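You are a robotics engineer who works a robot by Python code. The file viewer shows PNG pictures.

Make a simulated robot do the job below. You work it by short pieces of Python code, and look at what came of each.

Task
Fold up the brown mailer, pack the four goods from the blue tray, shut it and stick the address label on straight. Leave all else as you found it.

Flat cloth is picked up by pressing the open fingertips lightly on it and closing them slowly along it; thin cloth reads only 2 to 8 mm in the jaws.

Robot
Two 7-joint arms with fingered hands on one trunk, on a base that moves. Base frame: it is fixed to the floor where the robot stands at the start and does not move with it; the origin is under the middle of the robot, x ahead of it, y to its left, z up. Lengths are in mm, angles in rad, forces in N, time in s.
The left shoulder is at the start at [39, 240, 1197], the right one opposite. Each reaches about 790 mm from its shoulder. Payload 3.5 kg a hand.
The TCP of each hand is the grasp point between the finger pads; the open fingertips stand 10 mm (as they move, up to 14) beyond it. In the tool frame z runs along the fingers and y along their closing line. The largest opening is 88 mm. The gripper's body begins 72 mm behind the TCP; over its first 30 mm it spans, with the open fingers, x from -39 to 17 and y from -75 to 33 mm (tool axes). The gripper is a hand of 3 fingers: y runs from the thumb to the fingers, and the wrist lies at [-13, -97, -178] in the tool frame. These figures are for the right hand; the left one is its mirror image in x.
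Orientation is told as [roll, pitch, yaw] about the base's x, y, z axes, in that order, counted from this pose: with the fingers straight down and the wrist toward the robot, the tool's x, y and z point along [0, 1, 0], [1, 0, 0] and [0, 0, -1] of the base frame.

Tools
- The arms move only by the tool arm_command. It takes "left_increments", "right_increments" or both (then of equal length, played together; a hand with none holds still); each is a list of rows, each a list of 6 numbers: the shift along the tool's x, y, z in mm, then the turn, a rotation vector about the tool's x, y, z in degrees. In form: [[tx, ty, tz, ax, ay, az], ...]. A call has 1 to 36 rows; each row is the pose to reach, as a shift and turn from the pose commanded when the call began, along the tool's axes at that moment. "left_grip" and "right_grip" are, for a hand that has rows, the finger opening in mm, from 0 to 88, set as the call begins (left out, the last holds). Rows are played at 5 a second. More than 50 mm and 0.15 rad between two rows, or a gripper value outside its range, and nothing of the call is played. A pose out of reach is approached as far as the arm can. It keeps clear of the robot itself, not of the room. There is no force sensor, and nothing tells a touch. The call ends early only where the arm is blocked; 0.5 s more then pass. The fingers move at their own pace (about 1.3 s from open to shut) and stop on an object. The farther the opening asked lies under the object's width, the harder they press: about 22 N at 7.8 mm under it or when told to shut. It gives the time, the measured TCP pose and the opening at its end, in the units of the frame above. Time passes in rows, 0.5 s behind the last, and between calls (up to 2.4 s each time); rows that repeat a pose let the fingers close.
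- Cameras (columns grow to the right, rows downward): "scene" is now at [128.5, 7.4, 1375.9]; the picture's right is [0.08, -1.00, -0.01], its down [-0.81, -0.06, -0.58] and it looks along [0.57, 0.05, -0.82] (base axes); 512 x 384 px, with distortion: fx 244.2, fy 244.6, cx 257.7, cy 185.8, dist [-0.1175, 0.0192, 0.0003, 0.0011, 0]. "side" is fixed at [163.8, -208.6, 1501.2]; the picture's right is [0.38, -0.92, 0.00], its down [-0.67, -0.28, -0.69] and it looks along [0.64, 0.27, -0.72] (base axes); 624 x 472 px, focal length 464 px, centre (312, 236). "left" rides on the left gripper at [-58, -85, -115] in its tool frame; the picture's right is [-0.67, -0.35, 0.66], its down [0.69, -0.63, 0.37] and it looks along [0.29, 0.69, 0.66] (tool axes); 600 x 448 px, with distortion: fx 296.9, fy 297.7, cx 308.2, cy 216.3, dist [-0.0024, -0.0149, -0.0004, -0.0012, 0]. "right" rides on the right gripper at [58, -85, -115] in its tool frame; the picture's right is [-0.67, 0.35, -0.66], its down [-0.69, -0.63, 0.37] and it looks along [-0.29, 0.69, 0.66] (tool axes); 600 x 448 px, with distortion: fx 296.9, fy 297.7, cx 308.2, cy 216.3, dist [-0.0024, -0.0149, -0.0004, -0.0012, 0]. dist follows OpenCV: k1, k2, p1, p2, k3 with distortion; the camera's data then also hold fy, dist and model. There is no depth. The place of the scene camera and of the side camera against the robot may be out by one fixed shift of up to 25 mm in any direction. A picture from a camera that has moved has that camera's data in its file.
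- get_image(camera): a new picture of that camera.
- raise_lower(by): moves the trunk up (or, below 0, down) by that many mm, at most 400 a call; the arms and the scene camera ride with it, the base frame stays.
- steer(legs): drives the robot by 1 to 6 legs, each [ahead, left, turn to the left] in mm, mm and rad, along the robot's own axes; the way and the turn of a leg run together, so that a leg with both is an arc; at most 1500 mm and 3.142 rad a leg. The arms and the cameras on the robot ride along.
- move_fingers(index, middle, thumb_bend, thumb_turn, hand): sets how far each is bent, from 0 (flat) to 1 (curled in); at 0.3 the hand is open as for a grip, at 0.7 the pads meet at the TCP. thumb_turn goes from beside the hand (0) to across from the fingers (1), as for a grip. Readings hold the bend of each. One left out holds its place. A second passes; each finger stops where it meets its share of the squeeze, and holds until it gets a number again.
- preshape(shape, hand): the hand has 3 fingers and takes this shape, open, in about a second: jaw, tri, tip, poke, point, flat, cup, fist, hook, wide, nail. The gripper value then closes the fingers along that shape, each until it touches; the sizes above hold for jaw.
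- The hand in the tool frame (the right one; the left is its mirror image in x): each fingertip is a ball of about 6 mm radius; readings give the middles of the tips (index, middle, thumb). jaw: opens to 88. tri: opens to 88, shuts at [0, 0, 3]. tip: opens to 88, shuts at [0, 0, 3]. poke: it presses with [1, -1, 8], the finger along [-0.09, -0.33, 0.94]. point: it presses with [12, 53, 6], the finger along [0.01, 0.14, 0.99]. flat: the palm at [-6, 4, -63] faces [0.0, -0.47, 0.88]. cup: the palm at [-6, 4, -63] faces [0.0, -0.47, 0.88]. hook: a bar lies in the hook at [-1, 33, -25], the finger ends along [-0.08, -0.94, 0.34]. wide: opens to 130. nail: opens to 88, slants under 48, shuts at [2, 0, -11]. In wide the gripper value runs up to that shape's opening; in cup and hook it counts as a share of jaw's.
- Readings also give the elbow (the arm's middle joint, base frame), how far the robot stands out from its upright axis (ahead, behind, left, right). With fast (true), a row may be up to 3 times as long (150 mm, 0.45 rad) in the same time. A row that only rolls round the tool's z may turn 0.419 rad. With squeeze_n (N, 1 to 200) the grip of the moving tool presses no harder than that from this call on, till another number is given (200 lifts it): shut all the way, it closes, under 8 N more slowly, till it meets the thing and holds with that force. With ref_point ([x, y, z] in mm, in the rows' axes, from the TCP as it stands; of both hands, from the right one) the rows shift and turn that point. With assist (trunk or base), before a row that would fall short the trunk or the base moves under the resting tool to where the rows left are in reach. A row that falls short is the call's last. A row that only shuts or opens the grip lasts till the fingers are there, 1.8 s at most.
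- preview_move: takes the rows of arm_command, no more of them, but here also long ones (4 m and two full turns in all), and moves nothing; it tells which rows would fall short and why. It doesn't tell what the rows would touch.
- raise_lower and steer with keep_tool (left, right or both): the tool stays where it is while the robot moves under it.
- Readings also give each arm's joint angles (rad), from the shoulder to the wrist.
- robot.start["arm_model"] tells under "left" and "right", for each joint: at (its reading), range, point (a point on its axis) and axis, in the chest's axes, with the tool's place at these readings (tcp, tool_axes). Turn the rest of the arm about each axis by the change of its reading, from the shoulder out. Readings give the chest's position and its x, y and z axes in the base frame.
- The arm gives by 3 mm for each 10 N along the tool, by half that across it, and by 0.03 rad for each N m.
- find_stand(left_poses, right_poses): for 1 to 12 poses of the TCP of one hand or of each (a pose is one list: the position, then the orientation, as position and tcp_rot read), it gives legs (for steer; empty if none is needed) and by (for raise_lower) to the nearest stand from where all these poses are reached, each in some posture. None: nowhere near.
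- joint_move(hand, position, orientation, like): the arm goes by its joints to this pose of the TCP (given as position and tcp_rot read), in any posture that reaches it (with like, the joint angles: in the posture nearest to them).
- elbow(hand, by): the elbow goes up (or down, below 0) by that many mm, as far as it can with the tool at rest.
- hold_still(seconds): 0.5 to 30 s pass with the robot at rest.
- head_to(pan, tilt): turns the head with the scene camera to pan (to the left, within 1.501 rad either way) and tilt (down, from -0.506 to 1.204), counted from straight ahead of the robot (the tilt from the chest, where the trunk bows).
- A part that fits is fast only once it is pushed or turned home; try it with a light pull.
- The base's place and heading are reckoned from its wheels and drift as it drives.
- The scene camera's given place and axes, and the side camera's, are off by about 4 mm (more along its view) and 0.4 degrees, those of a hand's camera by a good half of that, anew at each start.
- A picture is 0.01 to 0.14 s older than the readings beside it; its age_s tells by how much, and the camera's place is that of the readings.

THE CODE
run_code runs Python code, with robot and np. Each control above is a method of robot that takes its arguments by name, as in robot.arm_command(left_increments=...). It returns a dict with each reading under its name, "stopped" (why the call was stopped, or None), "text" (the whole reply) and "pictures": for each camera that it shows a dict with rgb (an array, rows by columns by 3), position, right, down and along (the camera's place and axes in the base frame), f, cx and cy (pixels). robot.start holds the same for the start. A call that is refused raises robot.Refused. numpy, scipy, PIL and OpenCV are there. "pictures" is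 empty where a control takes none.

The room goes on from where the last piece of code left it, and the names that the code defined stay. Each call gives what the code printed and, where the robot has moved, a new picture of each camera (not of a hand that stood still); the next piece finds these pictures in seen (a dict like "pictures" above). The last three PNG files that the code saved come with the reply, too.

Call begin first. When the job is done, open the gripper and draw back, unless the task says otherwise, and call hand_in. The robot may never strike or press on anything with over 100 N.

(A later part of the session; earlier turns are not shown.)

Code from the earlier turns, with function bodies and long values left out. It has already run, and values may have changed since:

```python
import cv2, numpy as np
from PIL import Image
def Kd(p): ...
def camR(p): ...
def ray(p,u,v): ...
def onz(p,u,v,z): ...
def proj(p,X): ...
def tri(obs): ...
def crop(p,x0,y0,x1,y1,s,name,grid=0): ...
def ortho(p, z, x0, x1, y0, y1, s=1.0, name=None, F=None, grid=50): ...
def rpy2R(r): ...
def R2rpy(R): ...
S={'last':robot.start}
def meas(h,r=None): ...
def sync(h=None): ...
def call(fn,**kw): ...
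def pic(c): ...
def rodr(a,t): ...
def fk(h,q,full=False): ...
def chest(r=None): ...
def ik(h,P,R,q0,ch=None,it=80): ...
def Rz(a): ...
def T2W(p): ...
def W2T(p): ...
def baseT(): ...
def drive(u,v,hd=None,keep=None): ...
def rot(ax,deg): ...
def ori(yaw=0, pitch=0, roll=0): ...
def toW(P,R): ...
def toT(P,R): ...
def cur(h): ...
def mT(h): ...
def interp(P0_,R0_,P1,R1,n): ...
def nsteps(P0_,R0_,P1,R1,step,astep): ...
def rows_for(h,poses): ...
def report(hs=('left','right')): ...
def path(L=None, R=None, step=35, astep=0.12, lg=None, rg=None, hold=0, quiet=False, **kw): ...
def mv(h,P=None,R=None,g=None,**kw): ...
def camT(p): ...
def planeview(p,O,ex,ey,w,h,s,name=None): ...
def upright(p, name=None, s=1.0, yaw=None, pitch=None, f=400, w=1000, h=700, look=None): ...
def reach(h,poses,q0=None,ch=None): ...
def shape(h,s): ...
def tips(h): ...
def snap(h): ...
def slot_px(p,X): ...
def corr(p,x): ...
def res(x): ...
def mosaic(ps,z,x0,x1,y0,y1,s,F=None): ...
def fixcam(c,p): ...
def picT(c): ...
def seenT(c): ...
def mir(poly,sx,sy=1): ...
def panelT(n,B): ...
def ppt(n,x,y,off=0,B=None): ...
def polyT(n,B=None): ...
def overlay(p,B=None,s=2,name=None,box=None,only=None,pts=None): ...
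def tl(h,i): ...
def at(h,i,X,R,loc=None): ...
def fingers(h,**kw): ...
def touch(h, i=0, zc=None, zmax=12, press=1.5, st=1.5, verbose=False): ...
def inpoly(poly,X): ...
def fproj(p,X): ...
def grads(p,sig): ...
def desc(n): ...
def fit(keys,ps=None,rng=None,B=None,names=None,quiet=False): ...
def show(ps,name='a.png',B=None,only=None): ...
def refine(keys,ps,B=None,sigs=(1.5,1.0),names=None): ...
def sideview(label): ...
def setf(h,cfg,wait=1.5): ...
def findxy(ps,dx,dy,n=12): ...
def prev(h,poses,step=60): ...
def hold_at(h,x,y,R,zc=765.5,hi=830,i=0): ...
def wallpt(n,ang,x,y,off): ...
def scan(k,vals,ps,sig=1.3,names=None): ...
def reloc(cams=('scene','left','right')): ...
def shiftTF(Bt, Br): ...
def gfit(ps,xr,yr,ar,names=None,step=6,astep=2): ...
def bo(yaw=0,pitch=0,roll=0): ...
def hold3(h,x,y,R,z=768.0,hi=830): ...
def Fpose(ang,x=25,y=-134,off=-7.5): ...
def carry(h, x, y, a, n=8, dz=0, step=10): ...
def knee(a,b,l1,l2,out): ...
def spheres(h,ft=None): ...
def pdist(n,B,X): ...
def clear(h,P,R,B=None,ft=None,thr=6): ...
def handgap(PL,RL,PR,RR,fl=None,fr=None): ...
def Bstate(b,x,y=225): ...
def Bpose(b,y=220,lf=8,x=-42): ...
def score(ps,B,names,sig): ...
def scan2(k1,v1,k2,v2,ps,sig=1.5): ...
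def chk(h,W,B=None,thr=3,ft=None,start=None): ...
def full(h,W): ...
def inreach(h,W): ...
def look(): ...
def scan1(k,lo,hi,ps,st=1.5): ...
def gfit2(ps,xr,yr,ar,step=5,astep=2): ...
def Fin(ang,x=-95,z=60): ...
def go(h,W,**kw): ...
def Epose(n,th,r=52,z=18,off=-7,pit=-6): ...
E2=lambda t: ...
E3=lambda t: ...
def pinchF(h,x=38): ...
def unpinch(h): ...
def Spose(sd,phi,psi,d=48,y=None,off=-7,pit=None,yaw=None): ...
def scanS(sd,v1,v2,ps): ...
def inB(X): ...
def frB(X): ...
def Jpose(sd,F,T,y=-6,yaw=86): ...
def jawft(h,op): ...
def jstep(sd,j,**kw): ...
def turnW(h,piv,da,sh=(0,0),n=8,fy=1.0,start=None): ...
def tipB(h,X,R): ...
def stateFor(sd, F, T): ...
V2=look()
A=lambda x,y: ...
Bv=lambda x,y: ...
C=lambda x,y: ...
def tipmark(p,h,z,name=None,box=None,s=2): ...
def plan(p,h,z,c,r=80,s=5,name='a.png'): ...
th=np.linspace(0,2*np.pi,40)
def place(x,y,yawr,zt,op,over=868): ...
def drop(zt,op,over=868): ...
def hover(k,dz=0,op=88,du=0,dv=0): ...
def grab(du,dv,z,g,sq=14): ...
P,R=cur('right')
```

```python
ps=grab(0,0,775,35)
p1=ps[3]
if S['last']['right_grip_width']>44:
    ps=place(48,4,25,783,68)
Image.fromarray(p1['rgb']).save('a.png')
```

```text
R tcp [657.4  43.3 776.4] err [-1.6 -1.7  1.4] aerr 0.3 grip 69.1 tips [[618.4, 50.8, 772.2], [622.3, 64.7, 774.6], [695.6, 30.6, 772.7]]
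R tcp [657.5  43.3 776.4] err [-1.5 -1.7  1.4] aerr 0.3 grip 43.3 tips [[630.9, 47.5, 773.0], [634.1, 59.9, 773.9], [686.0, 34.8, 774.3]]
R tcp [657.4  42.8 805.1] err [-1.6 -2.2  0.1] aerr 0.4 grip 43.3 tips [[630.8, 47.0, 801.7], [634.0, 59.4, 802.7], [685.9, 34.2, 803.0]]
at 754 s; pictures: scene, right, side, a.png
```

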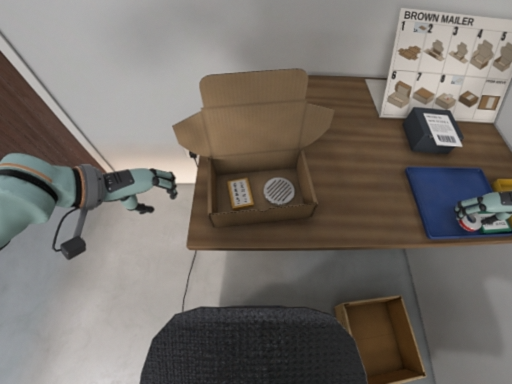

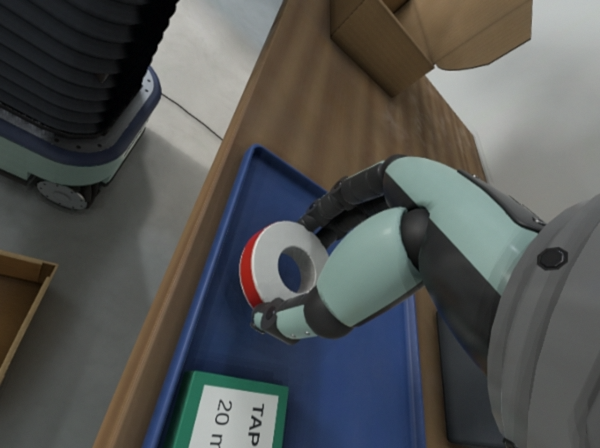

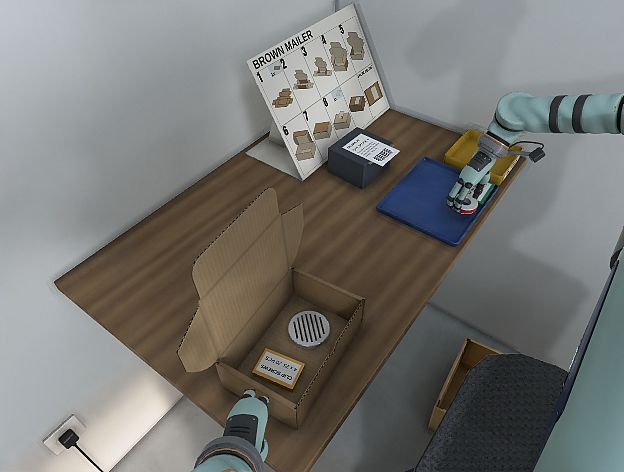

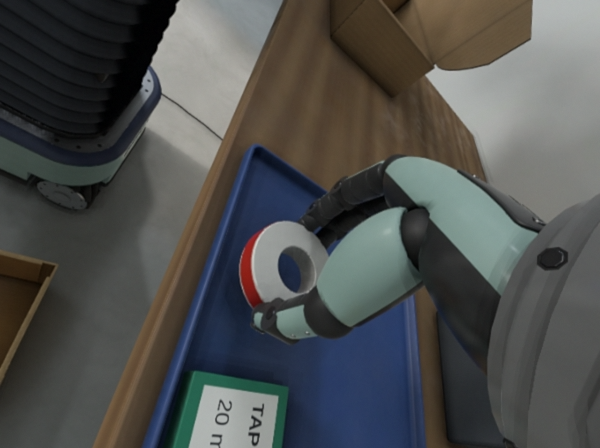

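```python
P,R=mT('right')
pts=np.vstack([np.c_[27.2*np.cos(th),27.2*np.sin(th),np.full(40,z)]@R.T+P for z in (0,12)])
a=overlay(ps[3],s=5,only=[],pts=pts,box=(220,190,370,350))
b=overlay(ps[0],s=16,only=[],pts=pts,box=(435,175,495,225))
Image.fromarray(np.hstack([a,b[:800]])).save('a.png')
```

```text
at 754 s; pictures: a.png
```

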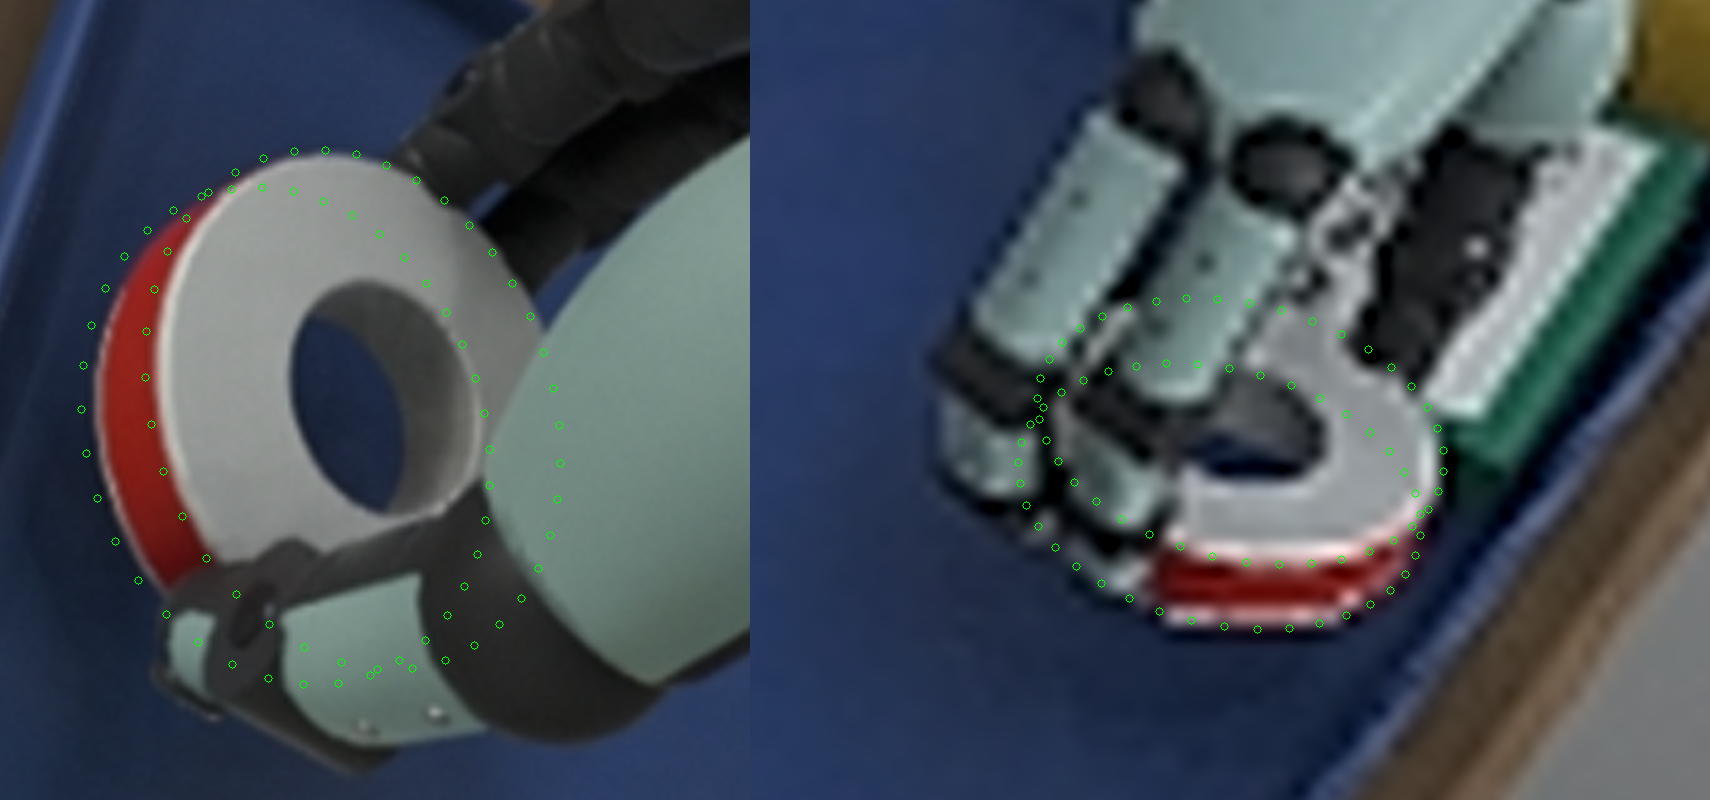

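```python
print(inB(onz(ps[0],309,328,772)))
ps=place(47,2,25,784,68)
```

```text
[48.3  0.5 10.3]
R tcp [208.4 135.  800.2] err [-1.2 -1.5  1.2] aerr 0.4 grip 42.9 tips [[189.8, 155.0, 797.3], [201.2, 162.7, 797.6], [222.8, 108.6, 797.2]]
{}
at 760 s; pictures: scene, right, side
```

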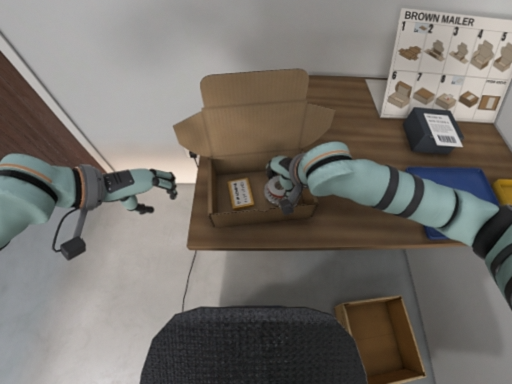

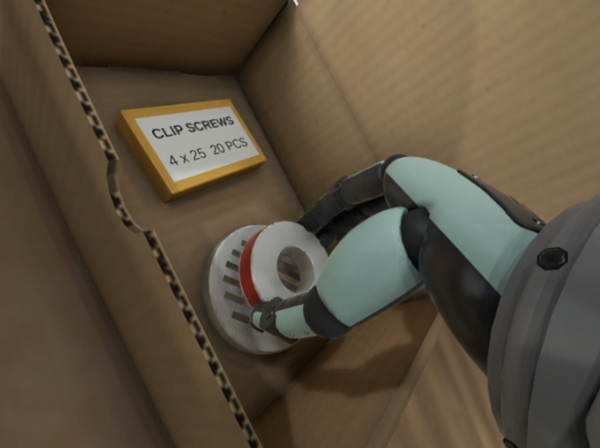

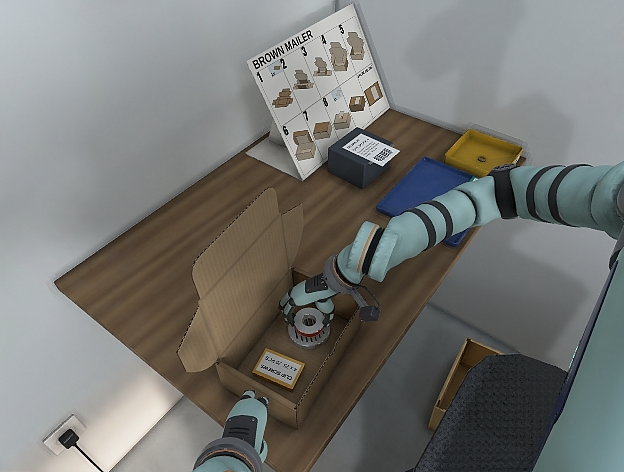

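```python
drop(783.5,62)
ps=hover('green',op=72,dv=1,du=2)
print('elbow',W2T(S['last']['right_elbow']))
```

```text
R tcp [208.1 133.9 784.5] err [-1.5 -2.6  1. ] aerr 0.3 grip 42.5 tips [[189.6, 153.9, 781.6], [200.9, 161.7, 781.9], [224.0, 108.8, 782.4]]
R tcp [751.6  47.3 793.5] err [-1.4 -1.  -1.5] aerr 0.4 grip 71.4 tips [[744.6, 88.2, 790.5], [759.5, 90.0, 790.0], [753.0, 4.0, 791.5]]
elbow [ 667.7 -316.  1025. ]
at 772 s; pictures: scene, right, side, a.png
```

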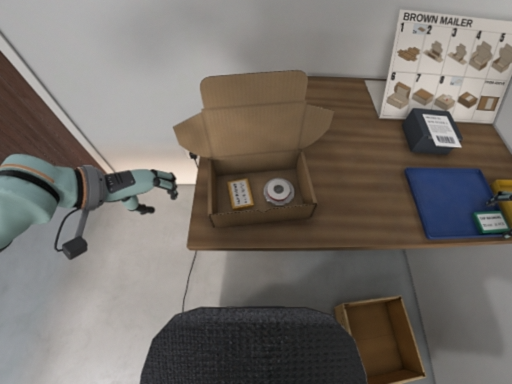

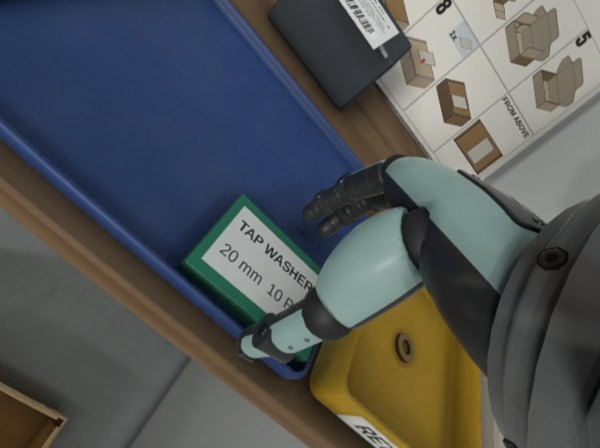

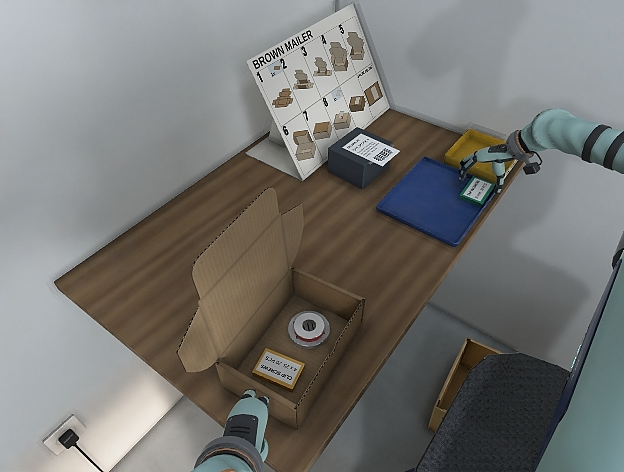

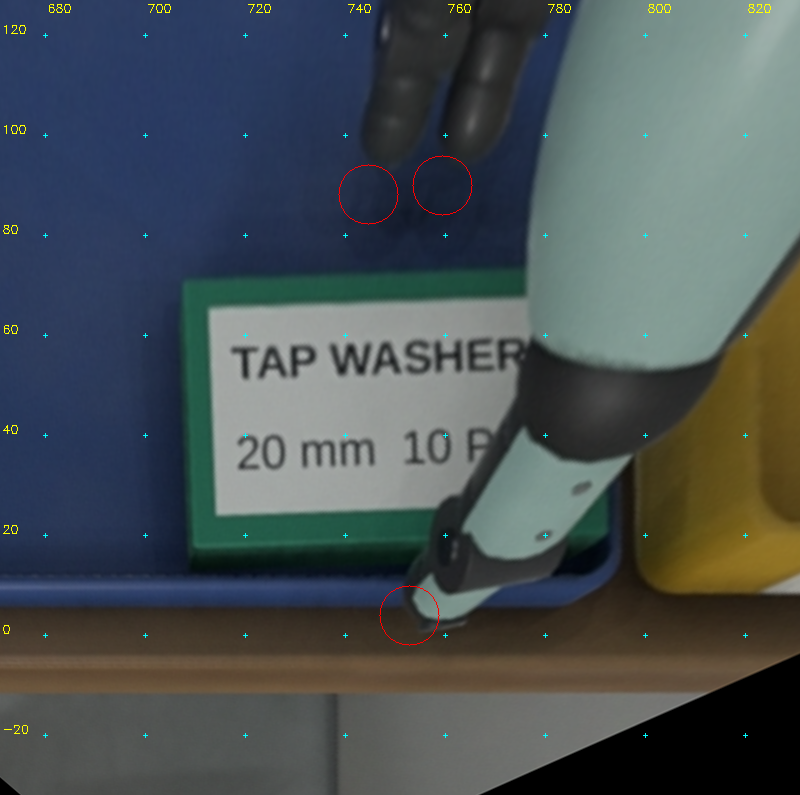

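```python
P,R=cur('right')
path(R=[(np.array([P[0]-1,P[1]+5,779.5]),R)],step=4,hold=2)
P,R=cur('right'); dz=776.0-tips('right')[2,2]; print(dz)
path(R=[(P+[0,7,np.clip(dz,-1.5,1.5)],R),(P+[-3,24,np.clip(dz,-1.5,1.5)-1],R)],step=3,hold=1)
ps=look(); _=plan(ps[3],'right',776.5,(751,60))
```

```text
R tcp [750.9  51.2 779.9] err [-1.1 -2.1  0.4] aerr 0.4 grip 71.6 tips [[744.0, 92.0, 776.8], [758.8, 93.8, 776.3], [753.4, 6.6, 777.8]]
-1.8419178513858014
R tcp [748.9  75.3 777.2] err [-0.1 -2.   0.2] aerr 0.4 grip 70.9 tips [[742.0, 116.2, 774.2], [756.8, 118.0, 773.7], [751.0, 32.5, 774.9]]
at 776 s; pictures: scene, right, side, a.png
```

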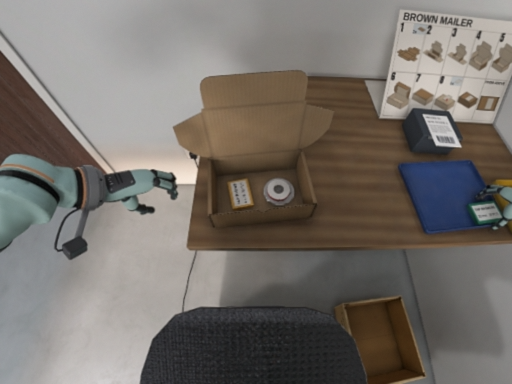

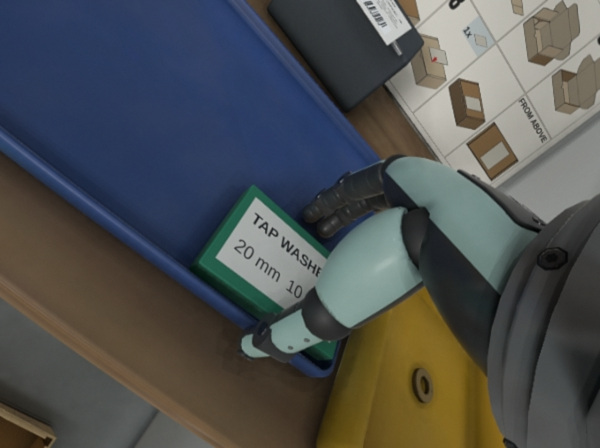

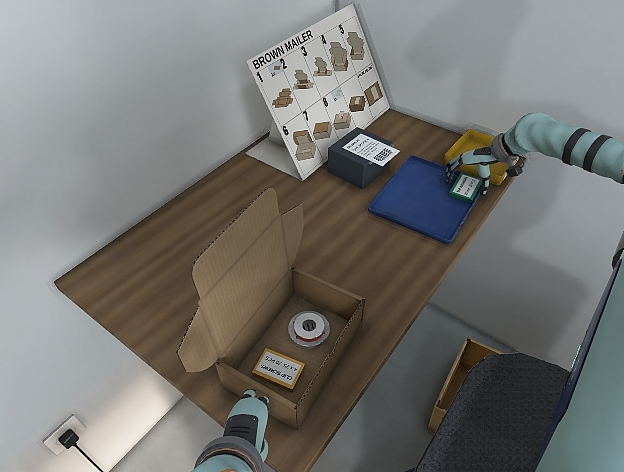

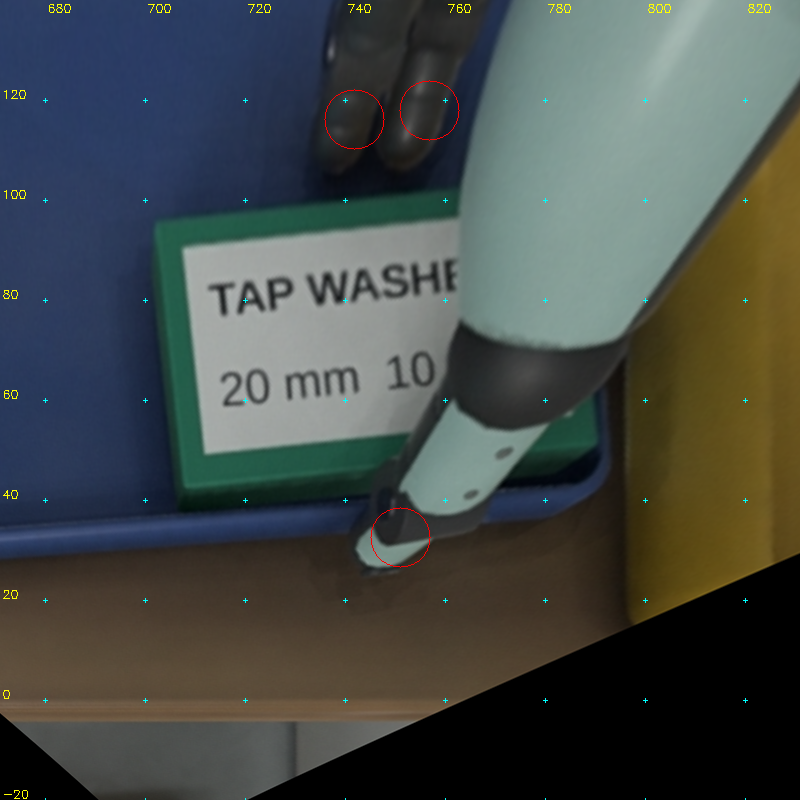

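```python
TRAY0=V2[0]   # side picture with the tray in its first place
P,R=cur('right')
path(R=[(P+[0,-3,0],R),(P+[0,-3,4.5],R)],step=3,hold=2)
P,R=cur('right')
path(R=[(P+[-1,17,0],R)],step=3,hold=1)
ps=look(); _=plan(ps[3],'right',776.5,(751,70))
```

```text
R tcp [747.2  72.2 781.4] err [-1.8 -2.1 -0.1] aerr 0.3 grip 70.8 tips [[740.4, 113.1, 778.4], [755.2, 114.8, 777.9], [749.2, 29.4, 779.1]]
R tcp [745.8  88.8 781.5] err [-2.2 -2.5  0. ] aerr 0.4 grip 72.5 tips [[738.9, 129.6, 778.4], [753.7, 131.4, 777.9], [748.1, 45.5, 778.5]]
at 778 s; pictures: scene, right, side, a.png
```

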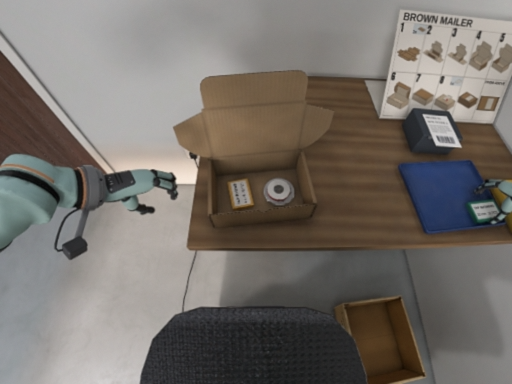

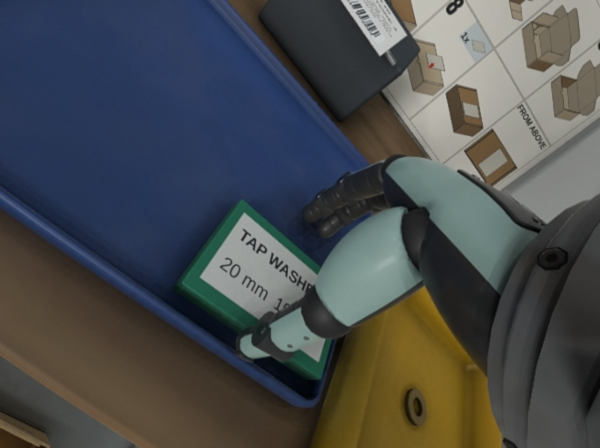

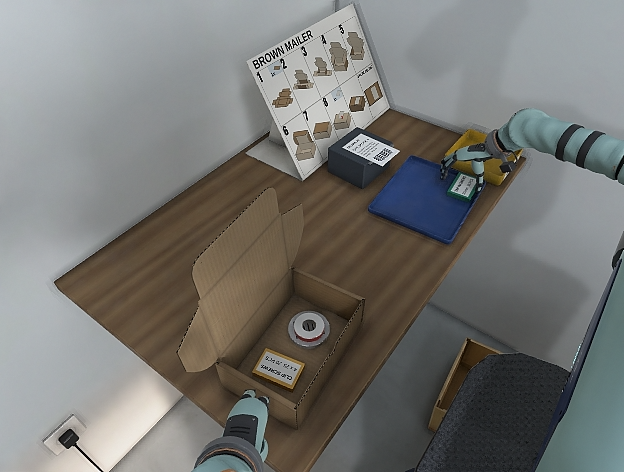

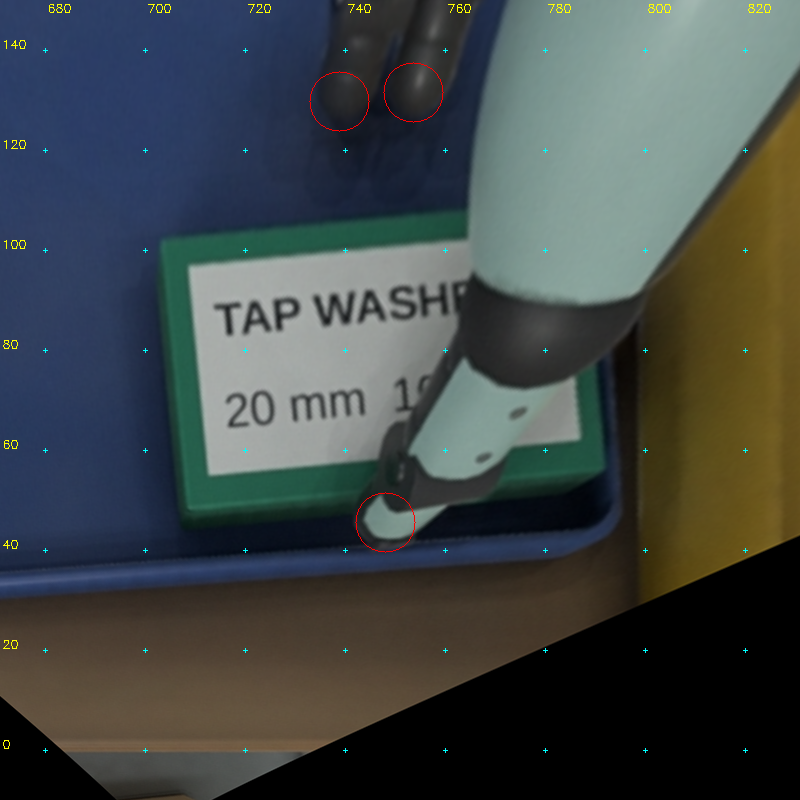

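```python
P,R=cur('right')
path(R=[(P+[-2,18,0],R),(P+[-2,13,0],R)],step=3,hold=1)
ps=look(); _=plan(ps[3],'right',776.5,(751,90))
```

```text
R tcp [745.2 101.7 781.7] err [-0.8 -2.6  0.2] aerr 0.4 grip 72.9 tips [[738.3, 142.6, 778.7], [753.2, 144.3, 778.2], [747.5, 58.5, 778.7]]
at 781 s; pictures: scene, right, side, a.png
```

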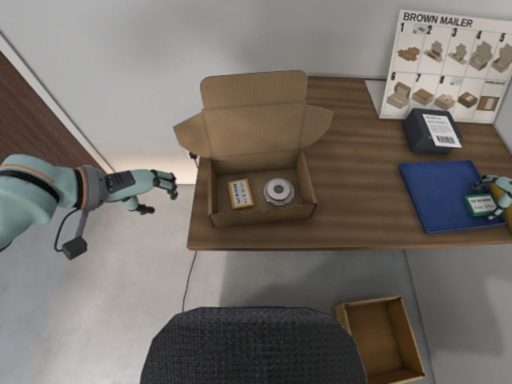

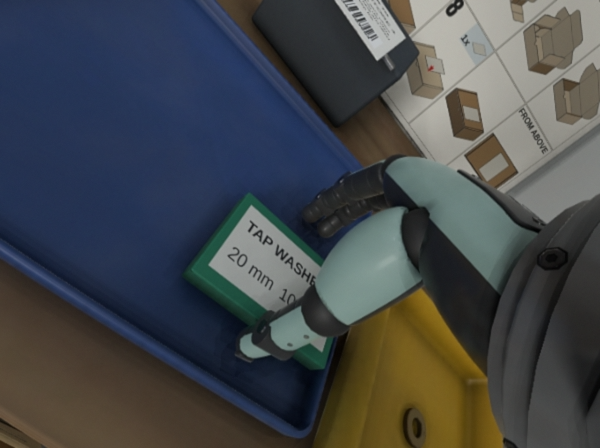

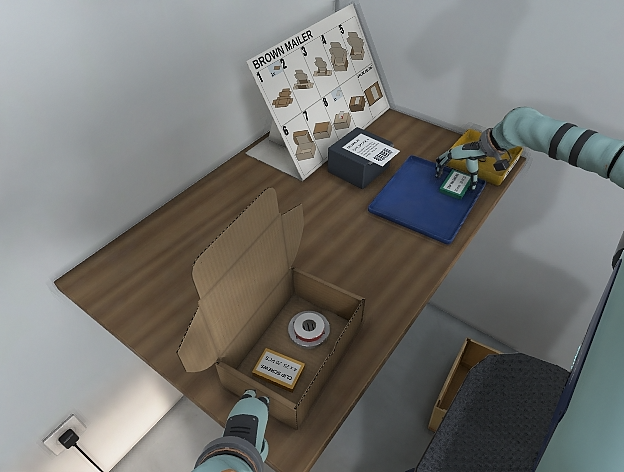

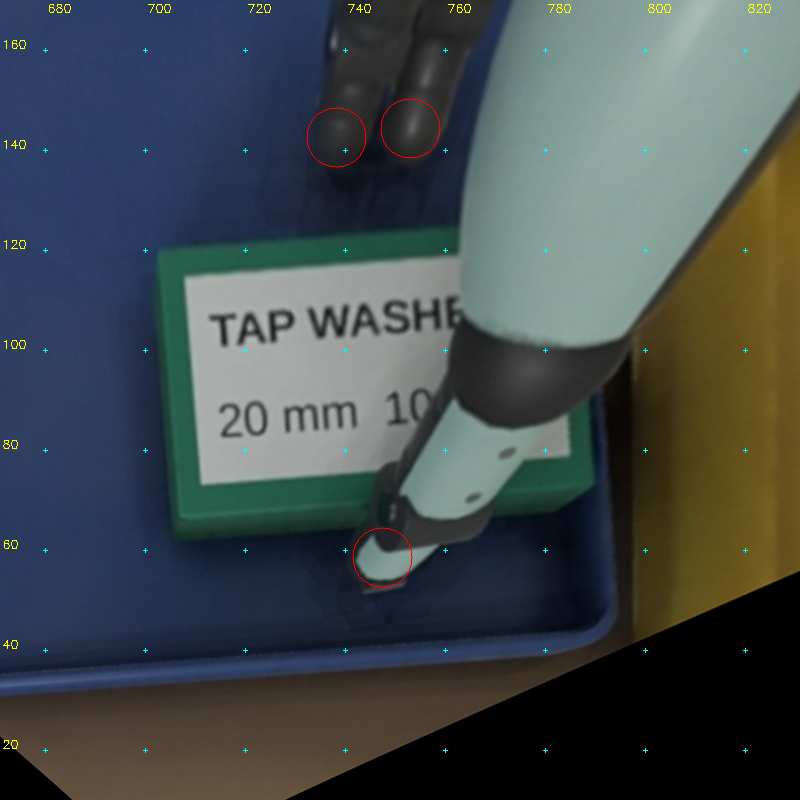

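```python
P,R=cur('right')
path(R=[(np.array([747.5,100,781.5]),ori(4.5,0,0))],rg=66,step=3,hold=3)
ps=grab(0,0,774.5,35)
```

```text
R tcp [745.7  97.1 782.3] err [-1.8 -2.9  0.8] aerr 0.2 grip 65.9 tips [[736.9, 136.4, 778.3], [752.6, 136.2, 779.6], [749.2, 58.3, 780.9]]
R tcp [746.   98.8 774.4] err [-1.5 -1.2 -0.1] aerr 0.2 grip 65.9 tips [[737.1, 138.1, 770.4], [751.5, 139.1, 771.9], [749.3, 59.5, 772.6]]
R tcp [746.1  98.7 774.5] err [-1.4 -1.3  0. ] aerr 0.2 grip 48.7 tips [[738.1, 130.6, 770.6], [753.9, 131.8, 770.1], [749.2, 68.4, 771.0]]
R tcp [745.8  97.6 805.5] err [-1.7 -2.4  1. ] aerr 0.2 grip 48.7 tips [[738.0, 129.5, 801.6], [753.7, 130.7, 801.1], [748.8, 67.3, 802.0]]
at 787 s; pictures: scene, right, side
```

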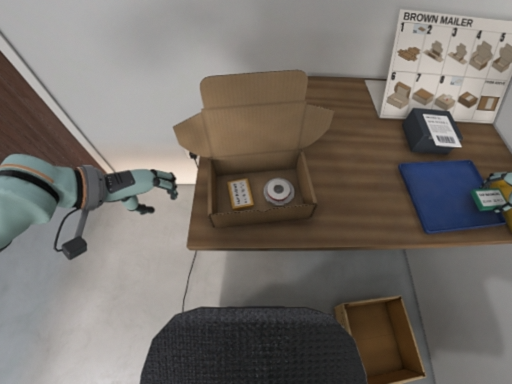

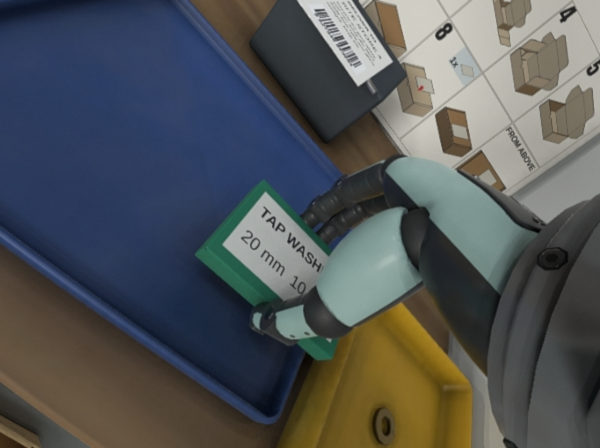

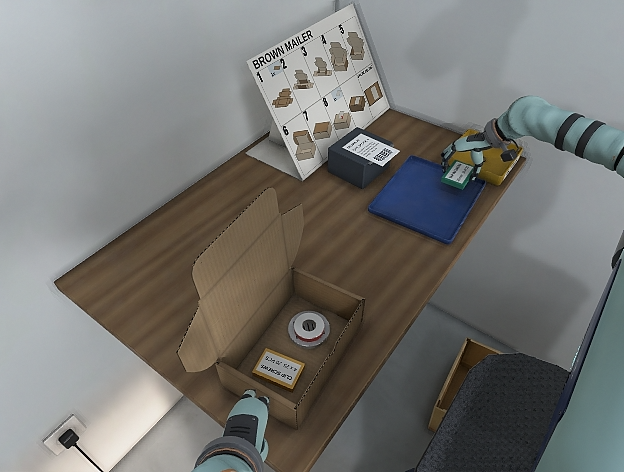

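```python
c=inB(onz(ps[0],280,366.5,775)); print(c)
ps=place(c[0]+3,c[1]+4,5,786,66)
```

```text
[-42.6   3.6  13.3]
R tcp [121.5 127.9 801.9] err [-1.5 -4.1  0.9] aerr 0.4 grip 48.5 tips [[111.4, 157.2, 798.6], [124.7, 159.7, 799.3], [128.3, 98.2, 798.2]]
{}
at 794 s; pictures: scene, right, side
```

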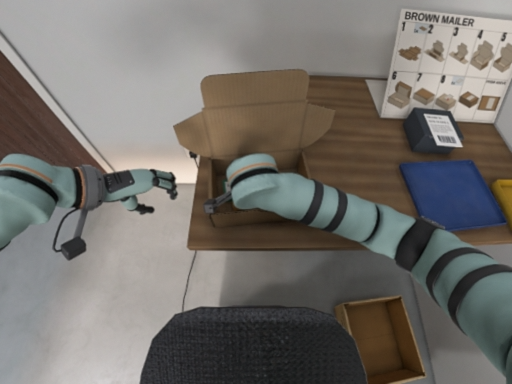

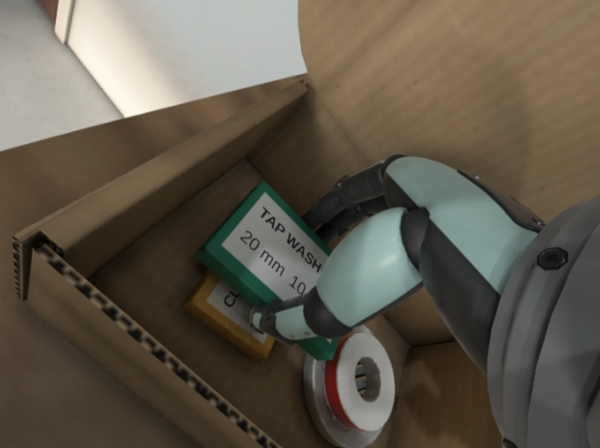

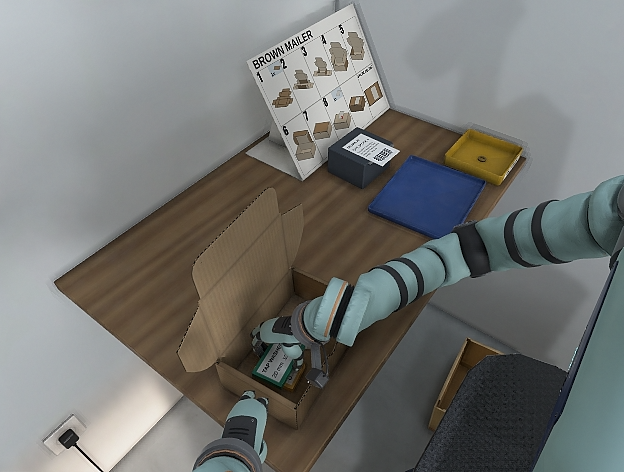

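```python
drop(786,64)
b=frB([230,-15,0]); go('right',[(np.array([b[0],b[1],880.]),cur('right')[1]),(np.array([760,90,900.]),ori(20,-15,0))],quiet=True)
ps=look()
Image.fromarray(np.hstack([ortho(q,769,520,860,-20,290,s=2.3,grid=20) for q in (V2[3],ps[3])])).save('a.png')
```

```text
R tcp [121.3 128.9 786.8] err [-1.6 -3.1  0.8] aerr 0.4 grip 48.5 tips [[111.3, 158.2, 783.5], [124.6, 160.7, 784.2], [128.2, 99.2, 783.1]]
at 803 s; pictures: scene, right, side, a.png
```

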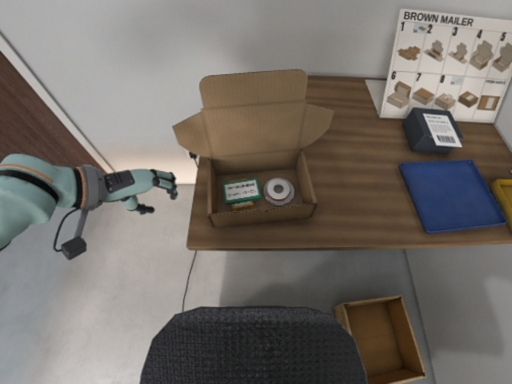

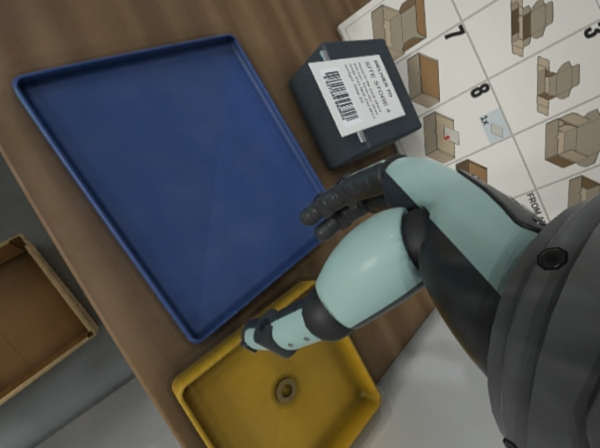

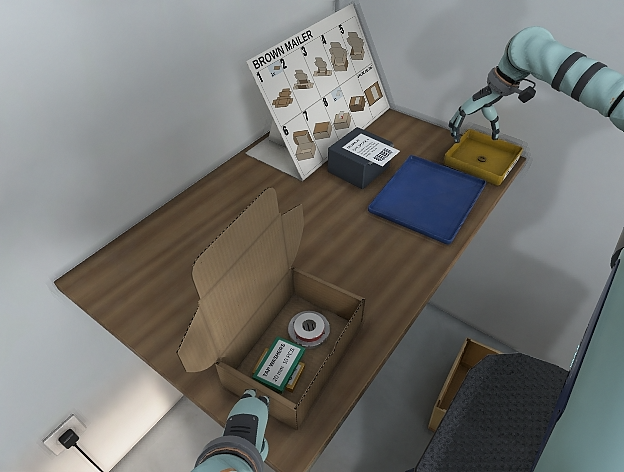

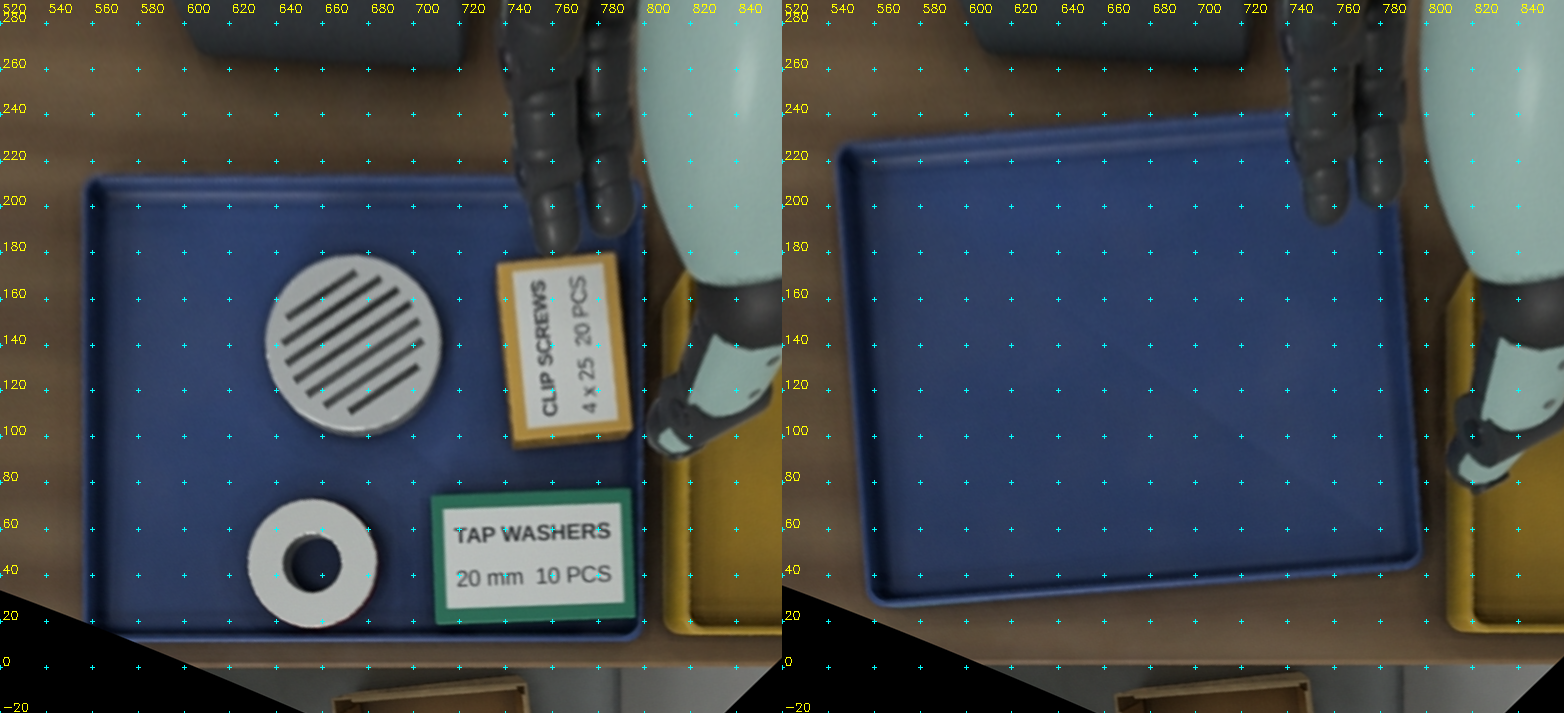

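```python
mv('right',g=24,hold=3,quiet=True)
R=ori(4,0,0)
go('right',[(np.array([722,80,800.]),R)],hold=4)
path(R=[(np.array([722,78,774.5]),R)],step=5,hold=1)
t=tips('right')[2]; P,_=cur('right')
path(R=[(P+[2,21.5-t[1],0],R),(P+[2,26-t[1],0],R)],step=4)
P,_=cur('right'); path(R=[(P+[0,0,30],R)],step=10,quiet=True)
go('right',[(np.array([760,90,900.]),ori(20,-15,0))],quiet=True)
ps=look()
Image.fromarray(np.hstack([ortho(q,769,520,860,-20,290,s=2.3,grid=20) for q in (V2[3],ps[3])])).save('a.png')
```

```text
R tcp [721.   77.7 800.2] err [-1.  -2.3  0.2] aerr 0.2 grip 25.8 tips [[714.6, 94.9, 796.7], [728.9, 95.9, 797.9], [722.5, 59.0, 798.5]]
R tcp [720.1  77.6 773.9] err [-1.9 -0.4 -0.6] aerr 0.2 grip 25.8 tips [[713.6, 94.8, 770.4], [727.9, 95.7, 771.6], [721.5, 58.9, 772.2]]
R tcp [722.6  43.  775.1] err [-1.4 -2.1  0.6] aerr 0.2 grip 25.0 tips [[716.1, 60.2, 771.6], [730.4, 61.1, 772.8], [723.9, 23.2, 771.9]]
at 814 s; pictures: scene, right, side, a.png
```

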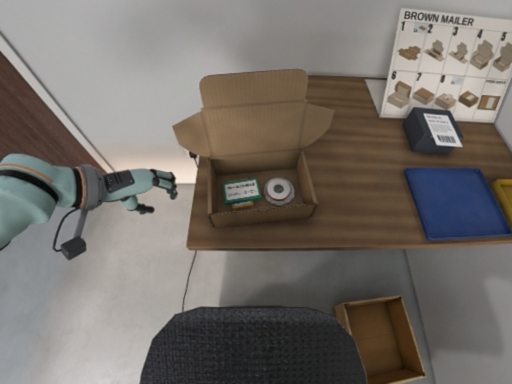

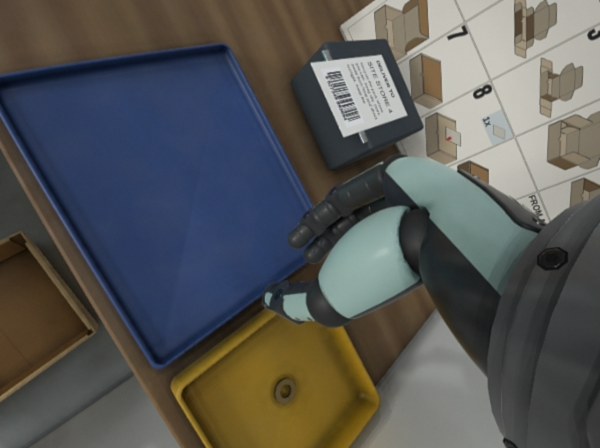

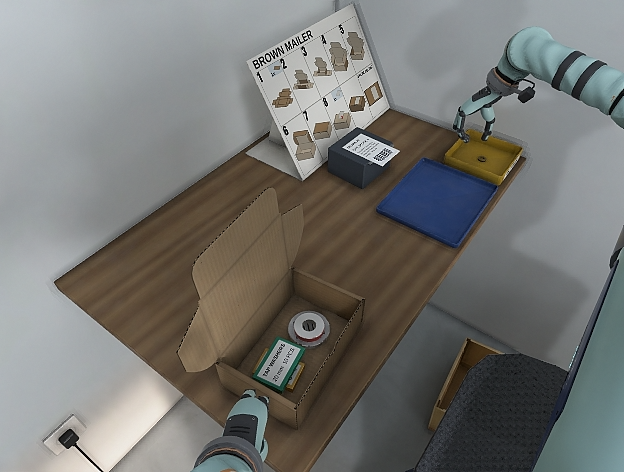

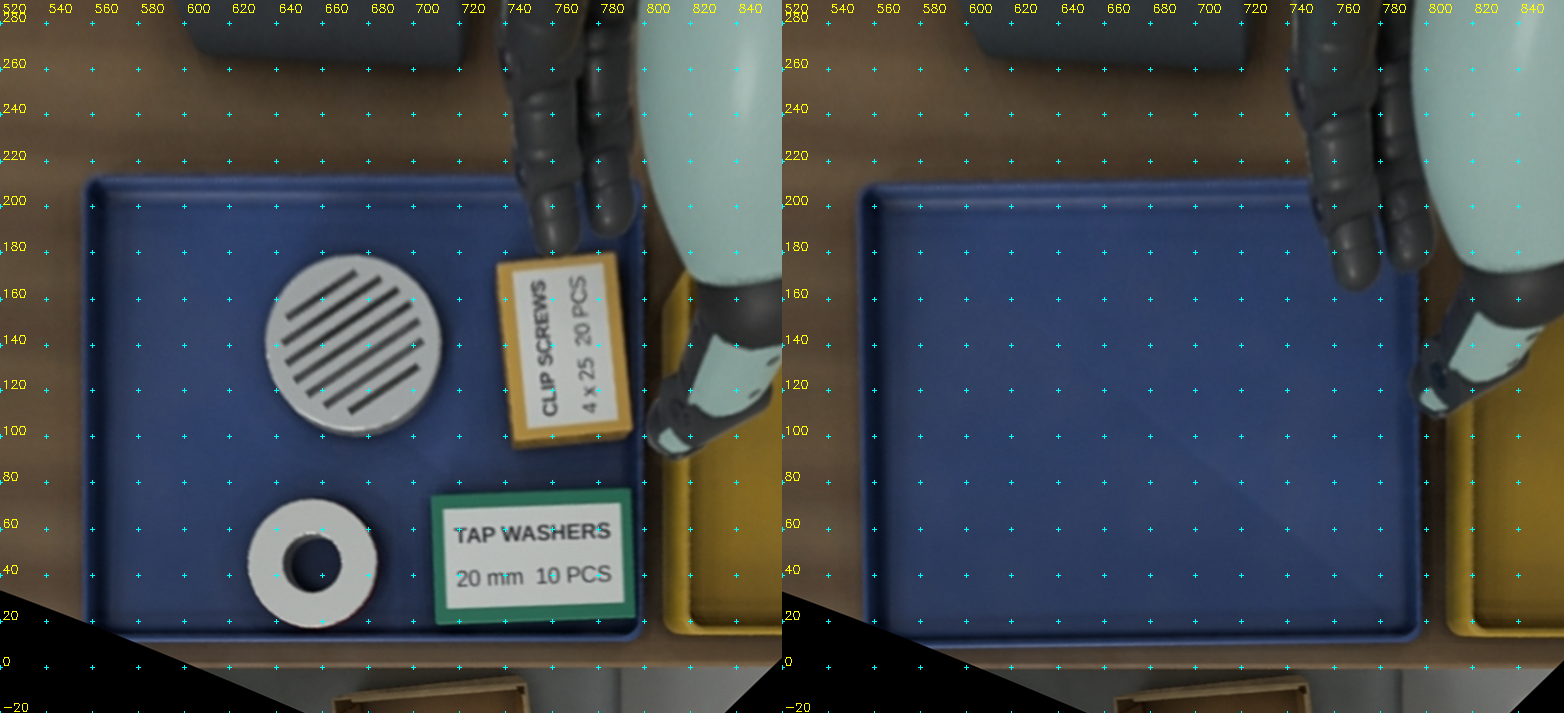

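```python
go('right',[(np.array([790,260,900.]),ori(20,-5,0))],quiet=True)
V4=look()
go('right',[(np.array([700,300,920.]),ori(0,10,0))],quiet=True)
V5=look()
Image.fromarray(np.hstack([V4[3]['rgb'],V5[3]['rgb']])).save('a.png')
_=upright(V4[3],'b.png',f=900,w=1300,h=800,look=[720,430,830])
_=upright(V5[3],'c.png',f=700,w=1300,h=800,look=[640,450,850])
```

```text
right 4 right hand would fall short: row 4 (row 4: the arm is stretched; short by 36.0 mm and 0.035 rad; the last pose is in reach with the trunk moved by -100.0 mm; with assist the robot looks for a place from which the rows are in reach)
not moved
Traceback (most recent call last):
  File "code143", line 2, in <module>
    go('right',[(np.array([790,260,900.]),ori(20,-5,0))],quiet=True)
    ~~^^^^^^^^^^^^^^^^^^^^^^^^^^^^^^^^^^^^^^^^^^^^^^^^^^^^^^^^^^^^^^
  File "code70", line 4, in go
    if not _go(h,W,**kw): raise RuntimeError('move not done')
                          ^^^^^^^^^^^^^^^^^^^^^^^^^^^^^^^^^^^
RuntimeError: move not done
at 814 s; pictures: scene, side
```

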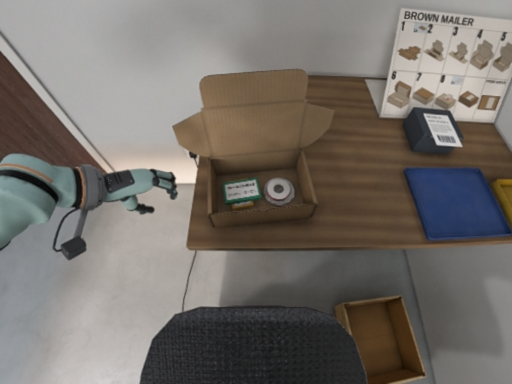

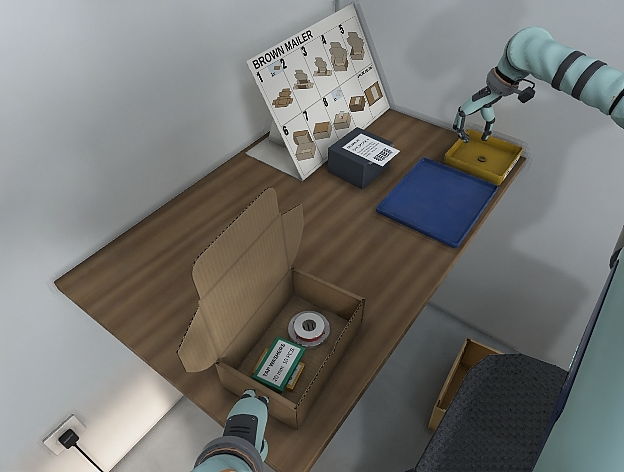

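```python
go('right',[(np.array([740,290,915.]),ori(-15,20,0))],quiet=True)
V4=look()
_=upright(V4[3],'b.png',f=800,w=1300,h=800,look=[640,430,830])
```

```text
at 816 s; pictures: scene, right, side, b.png
```

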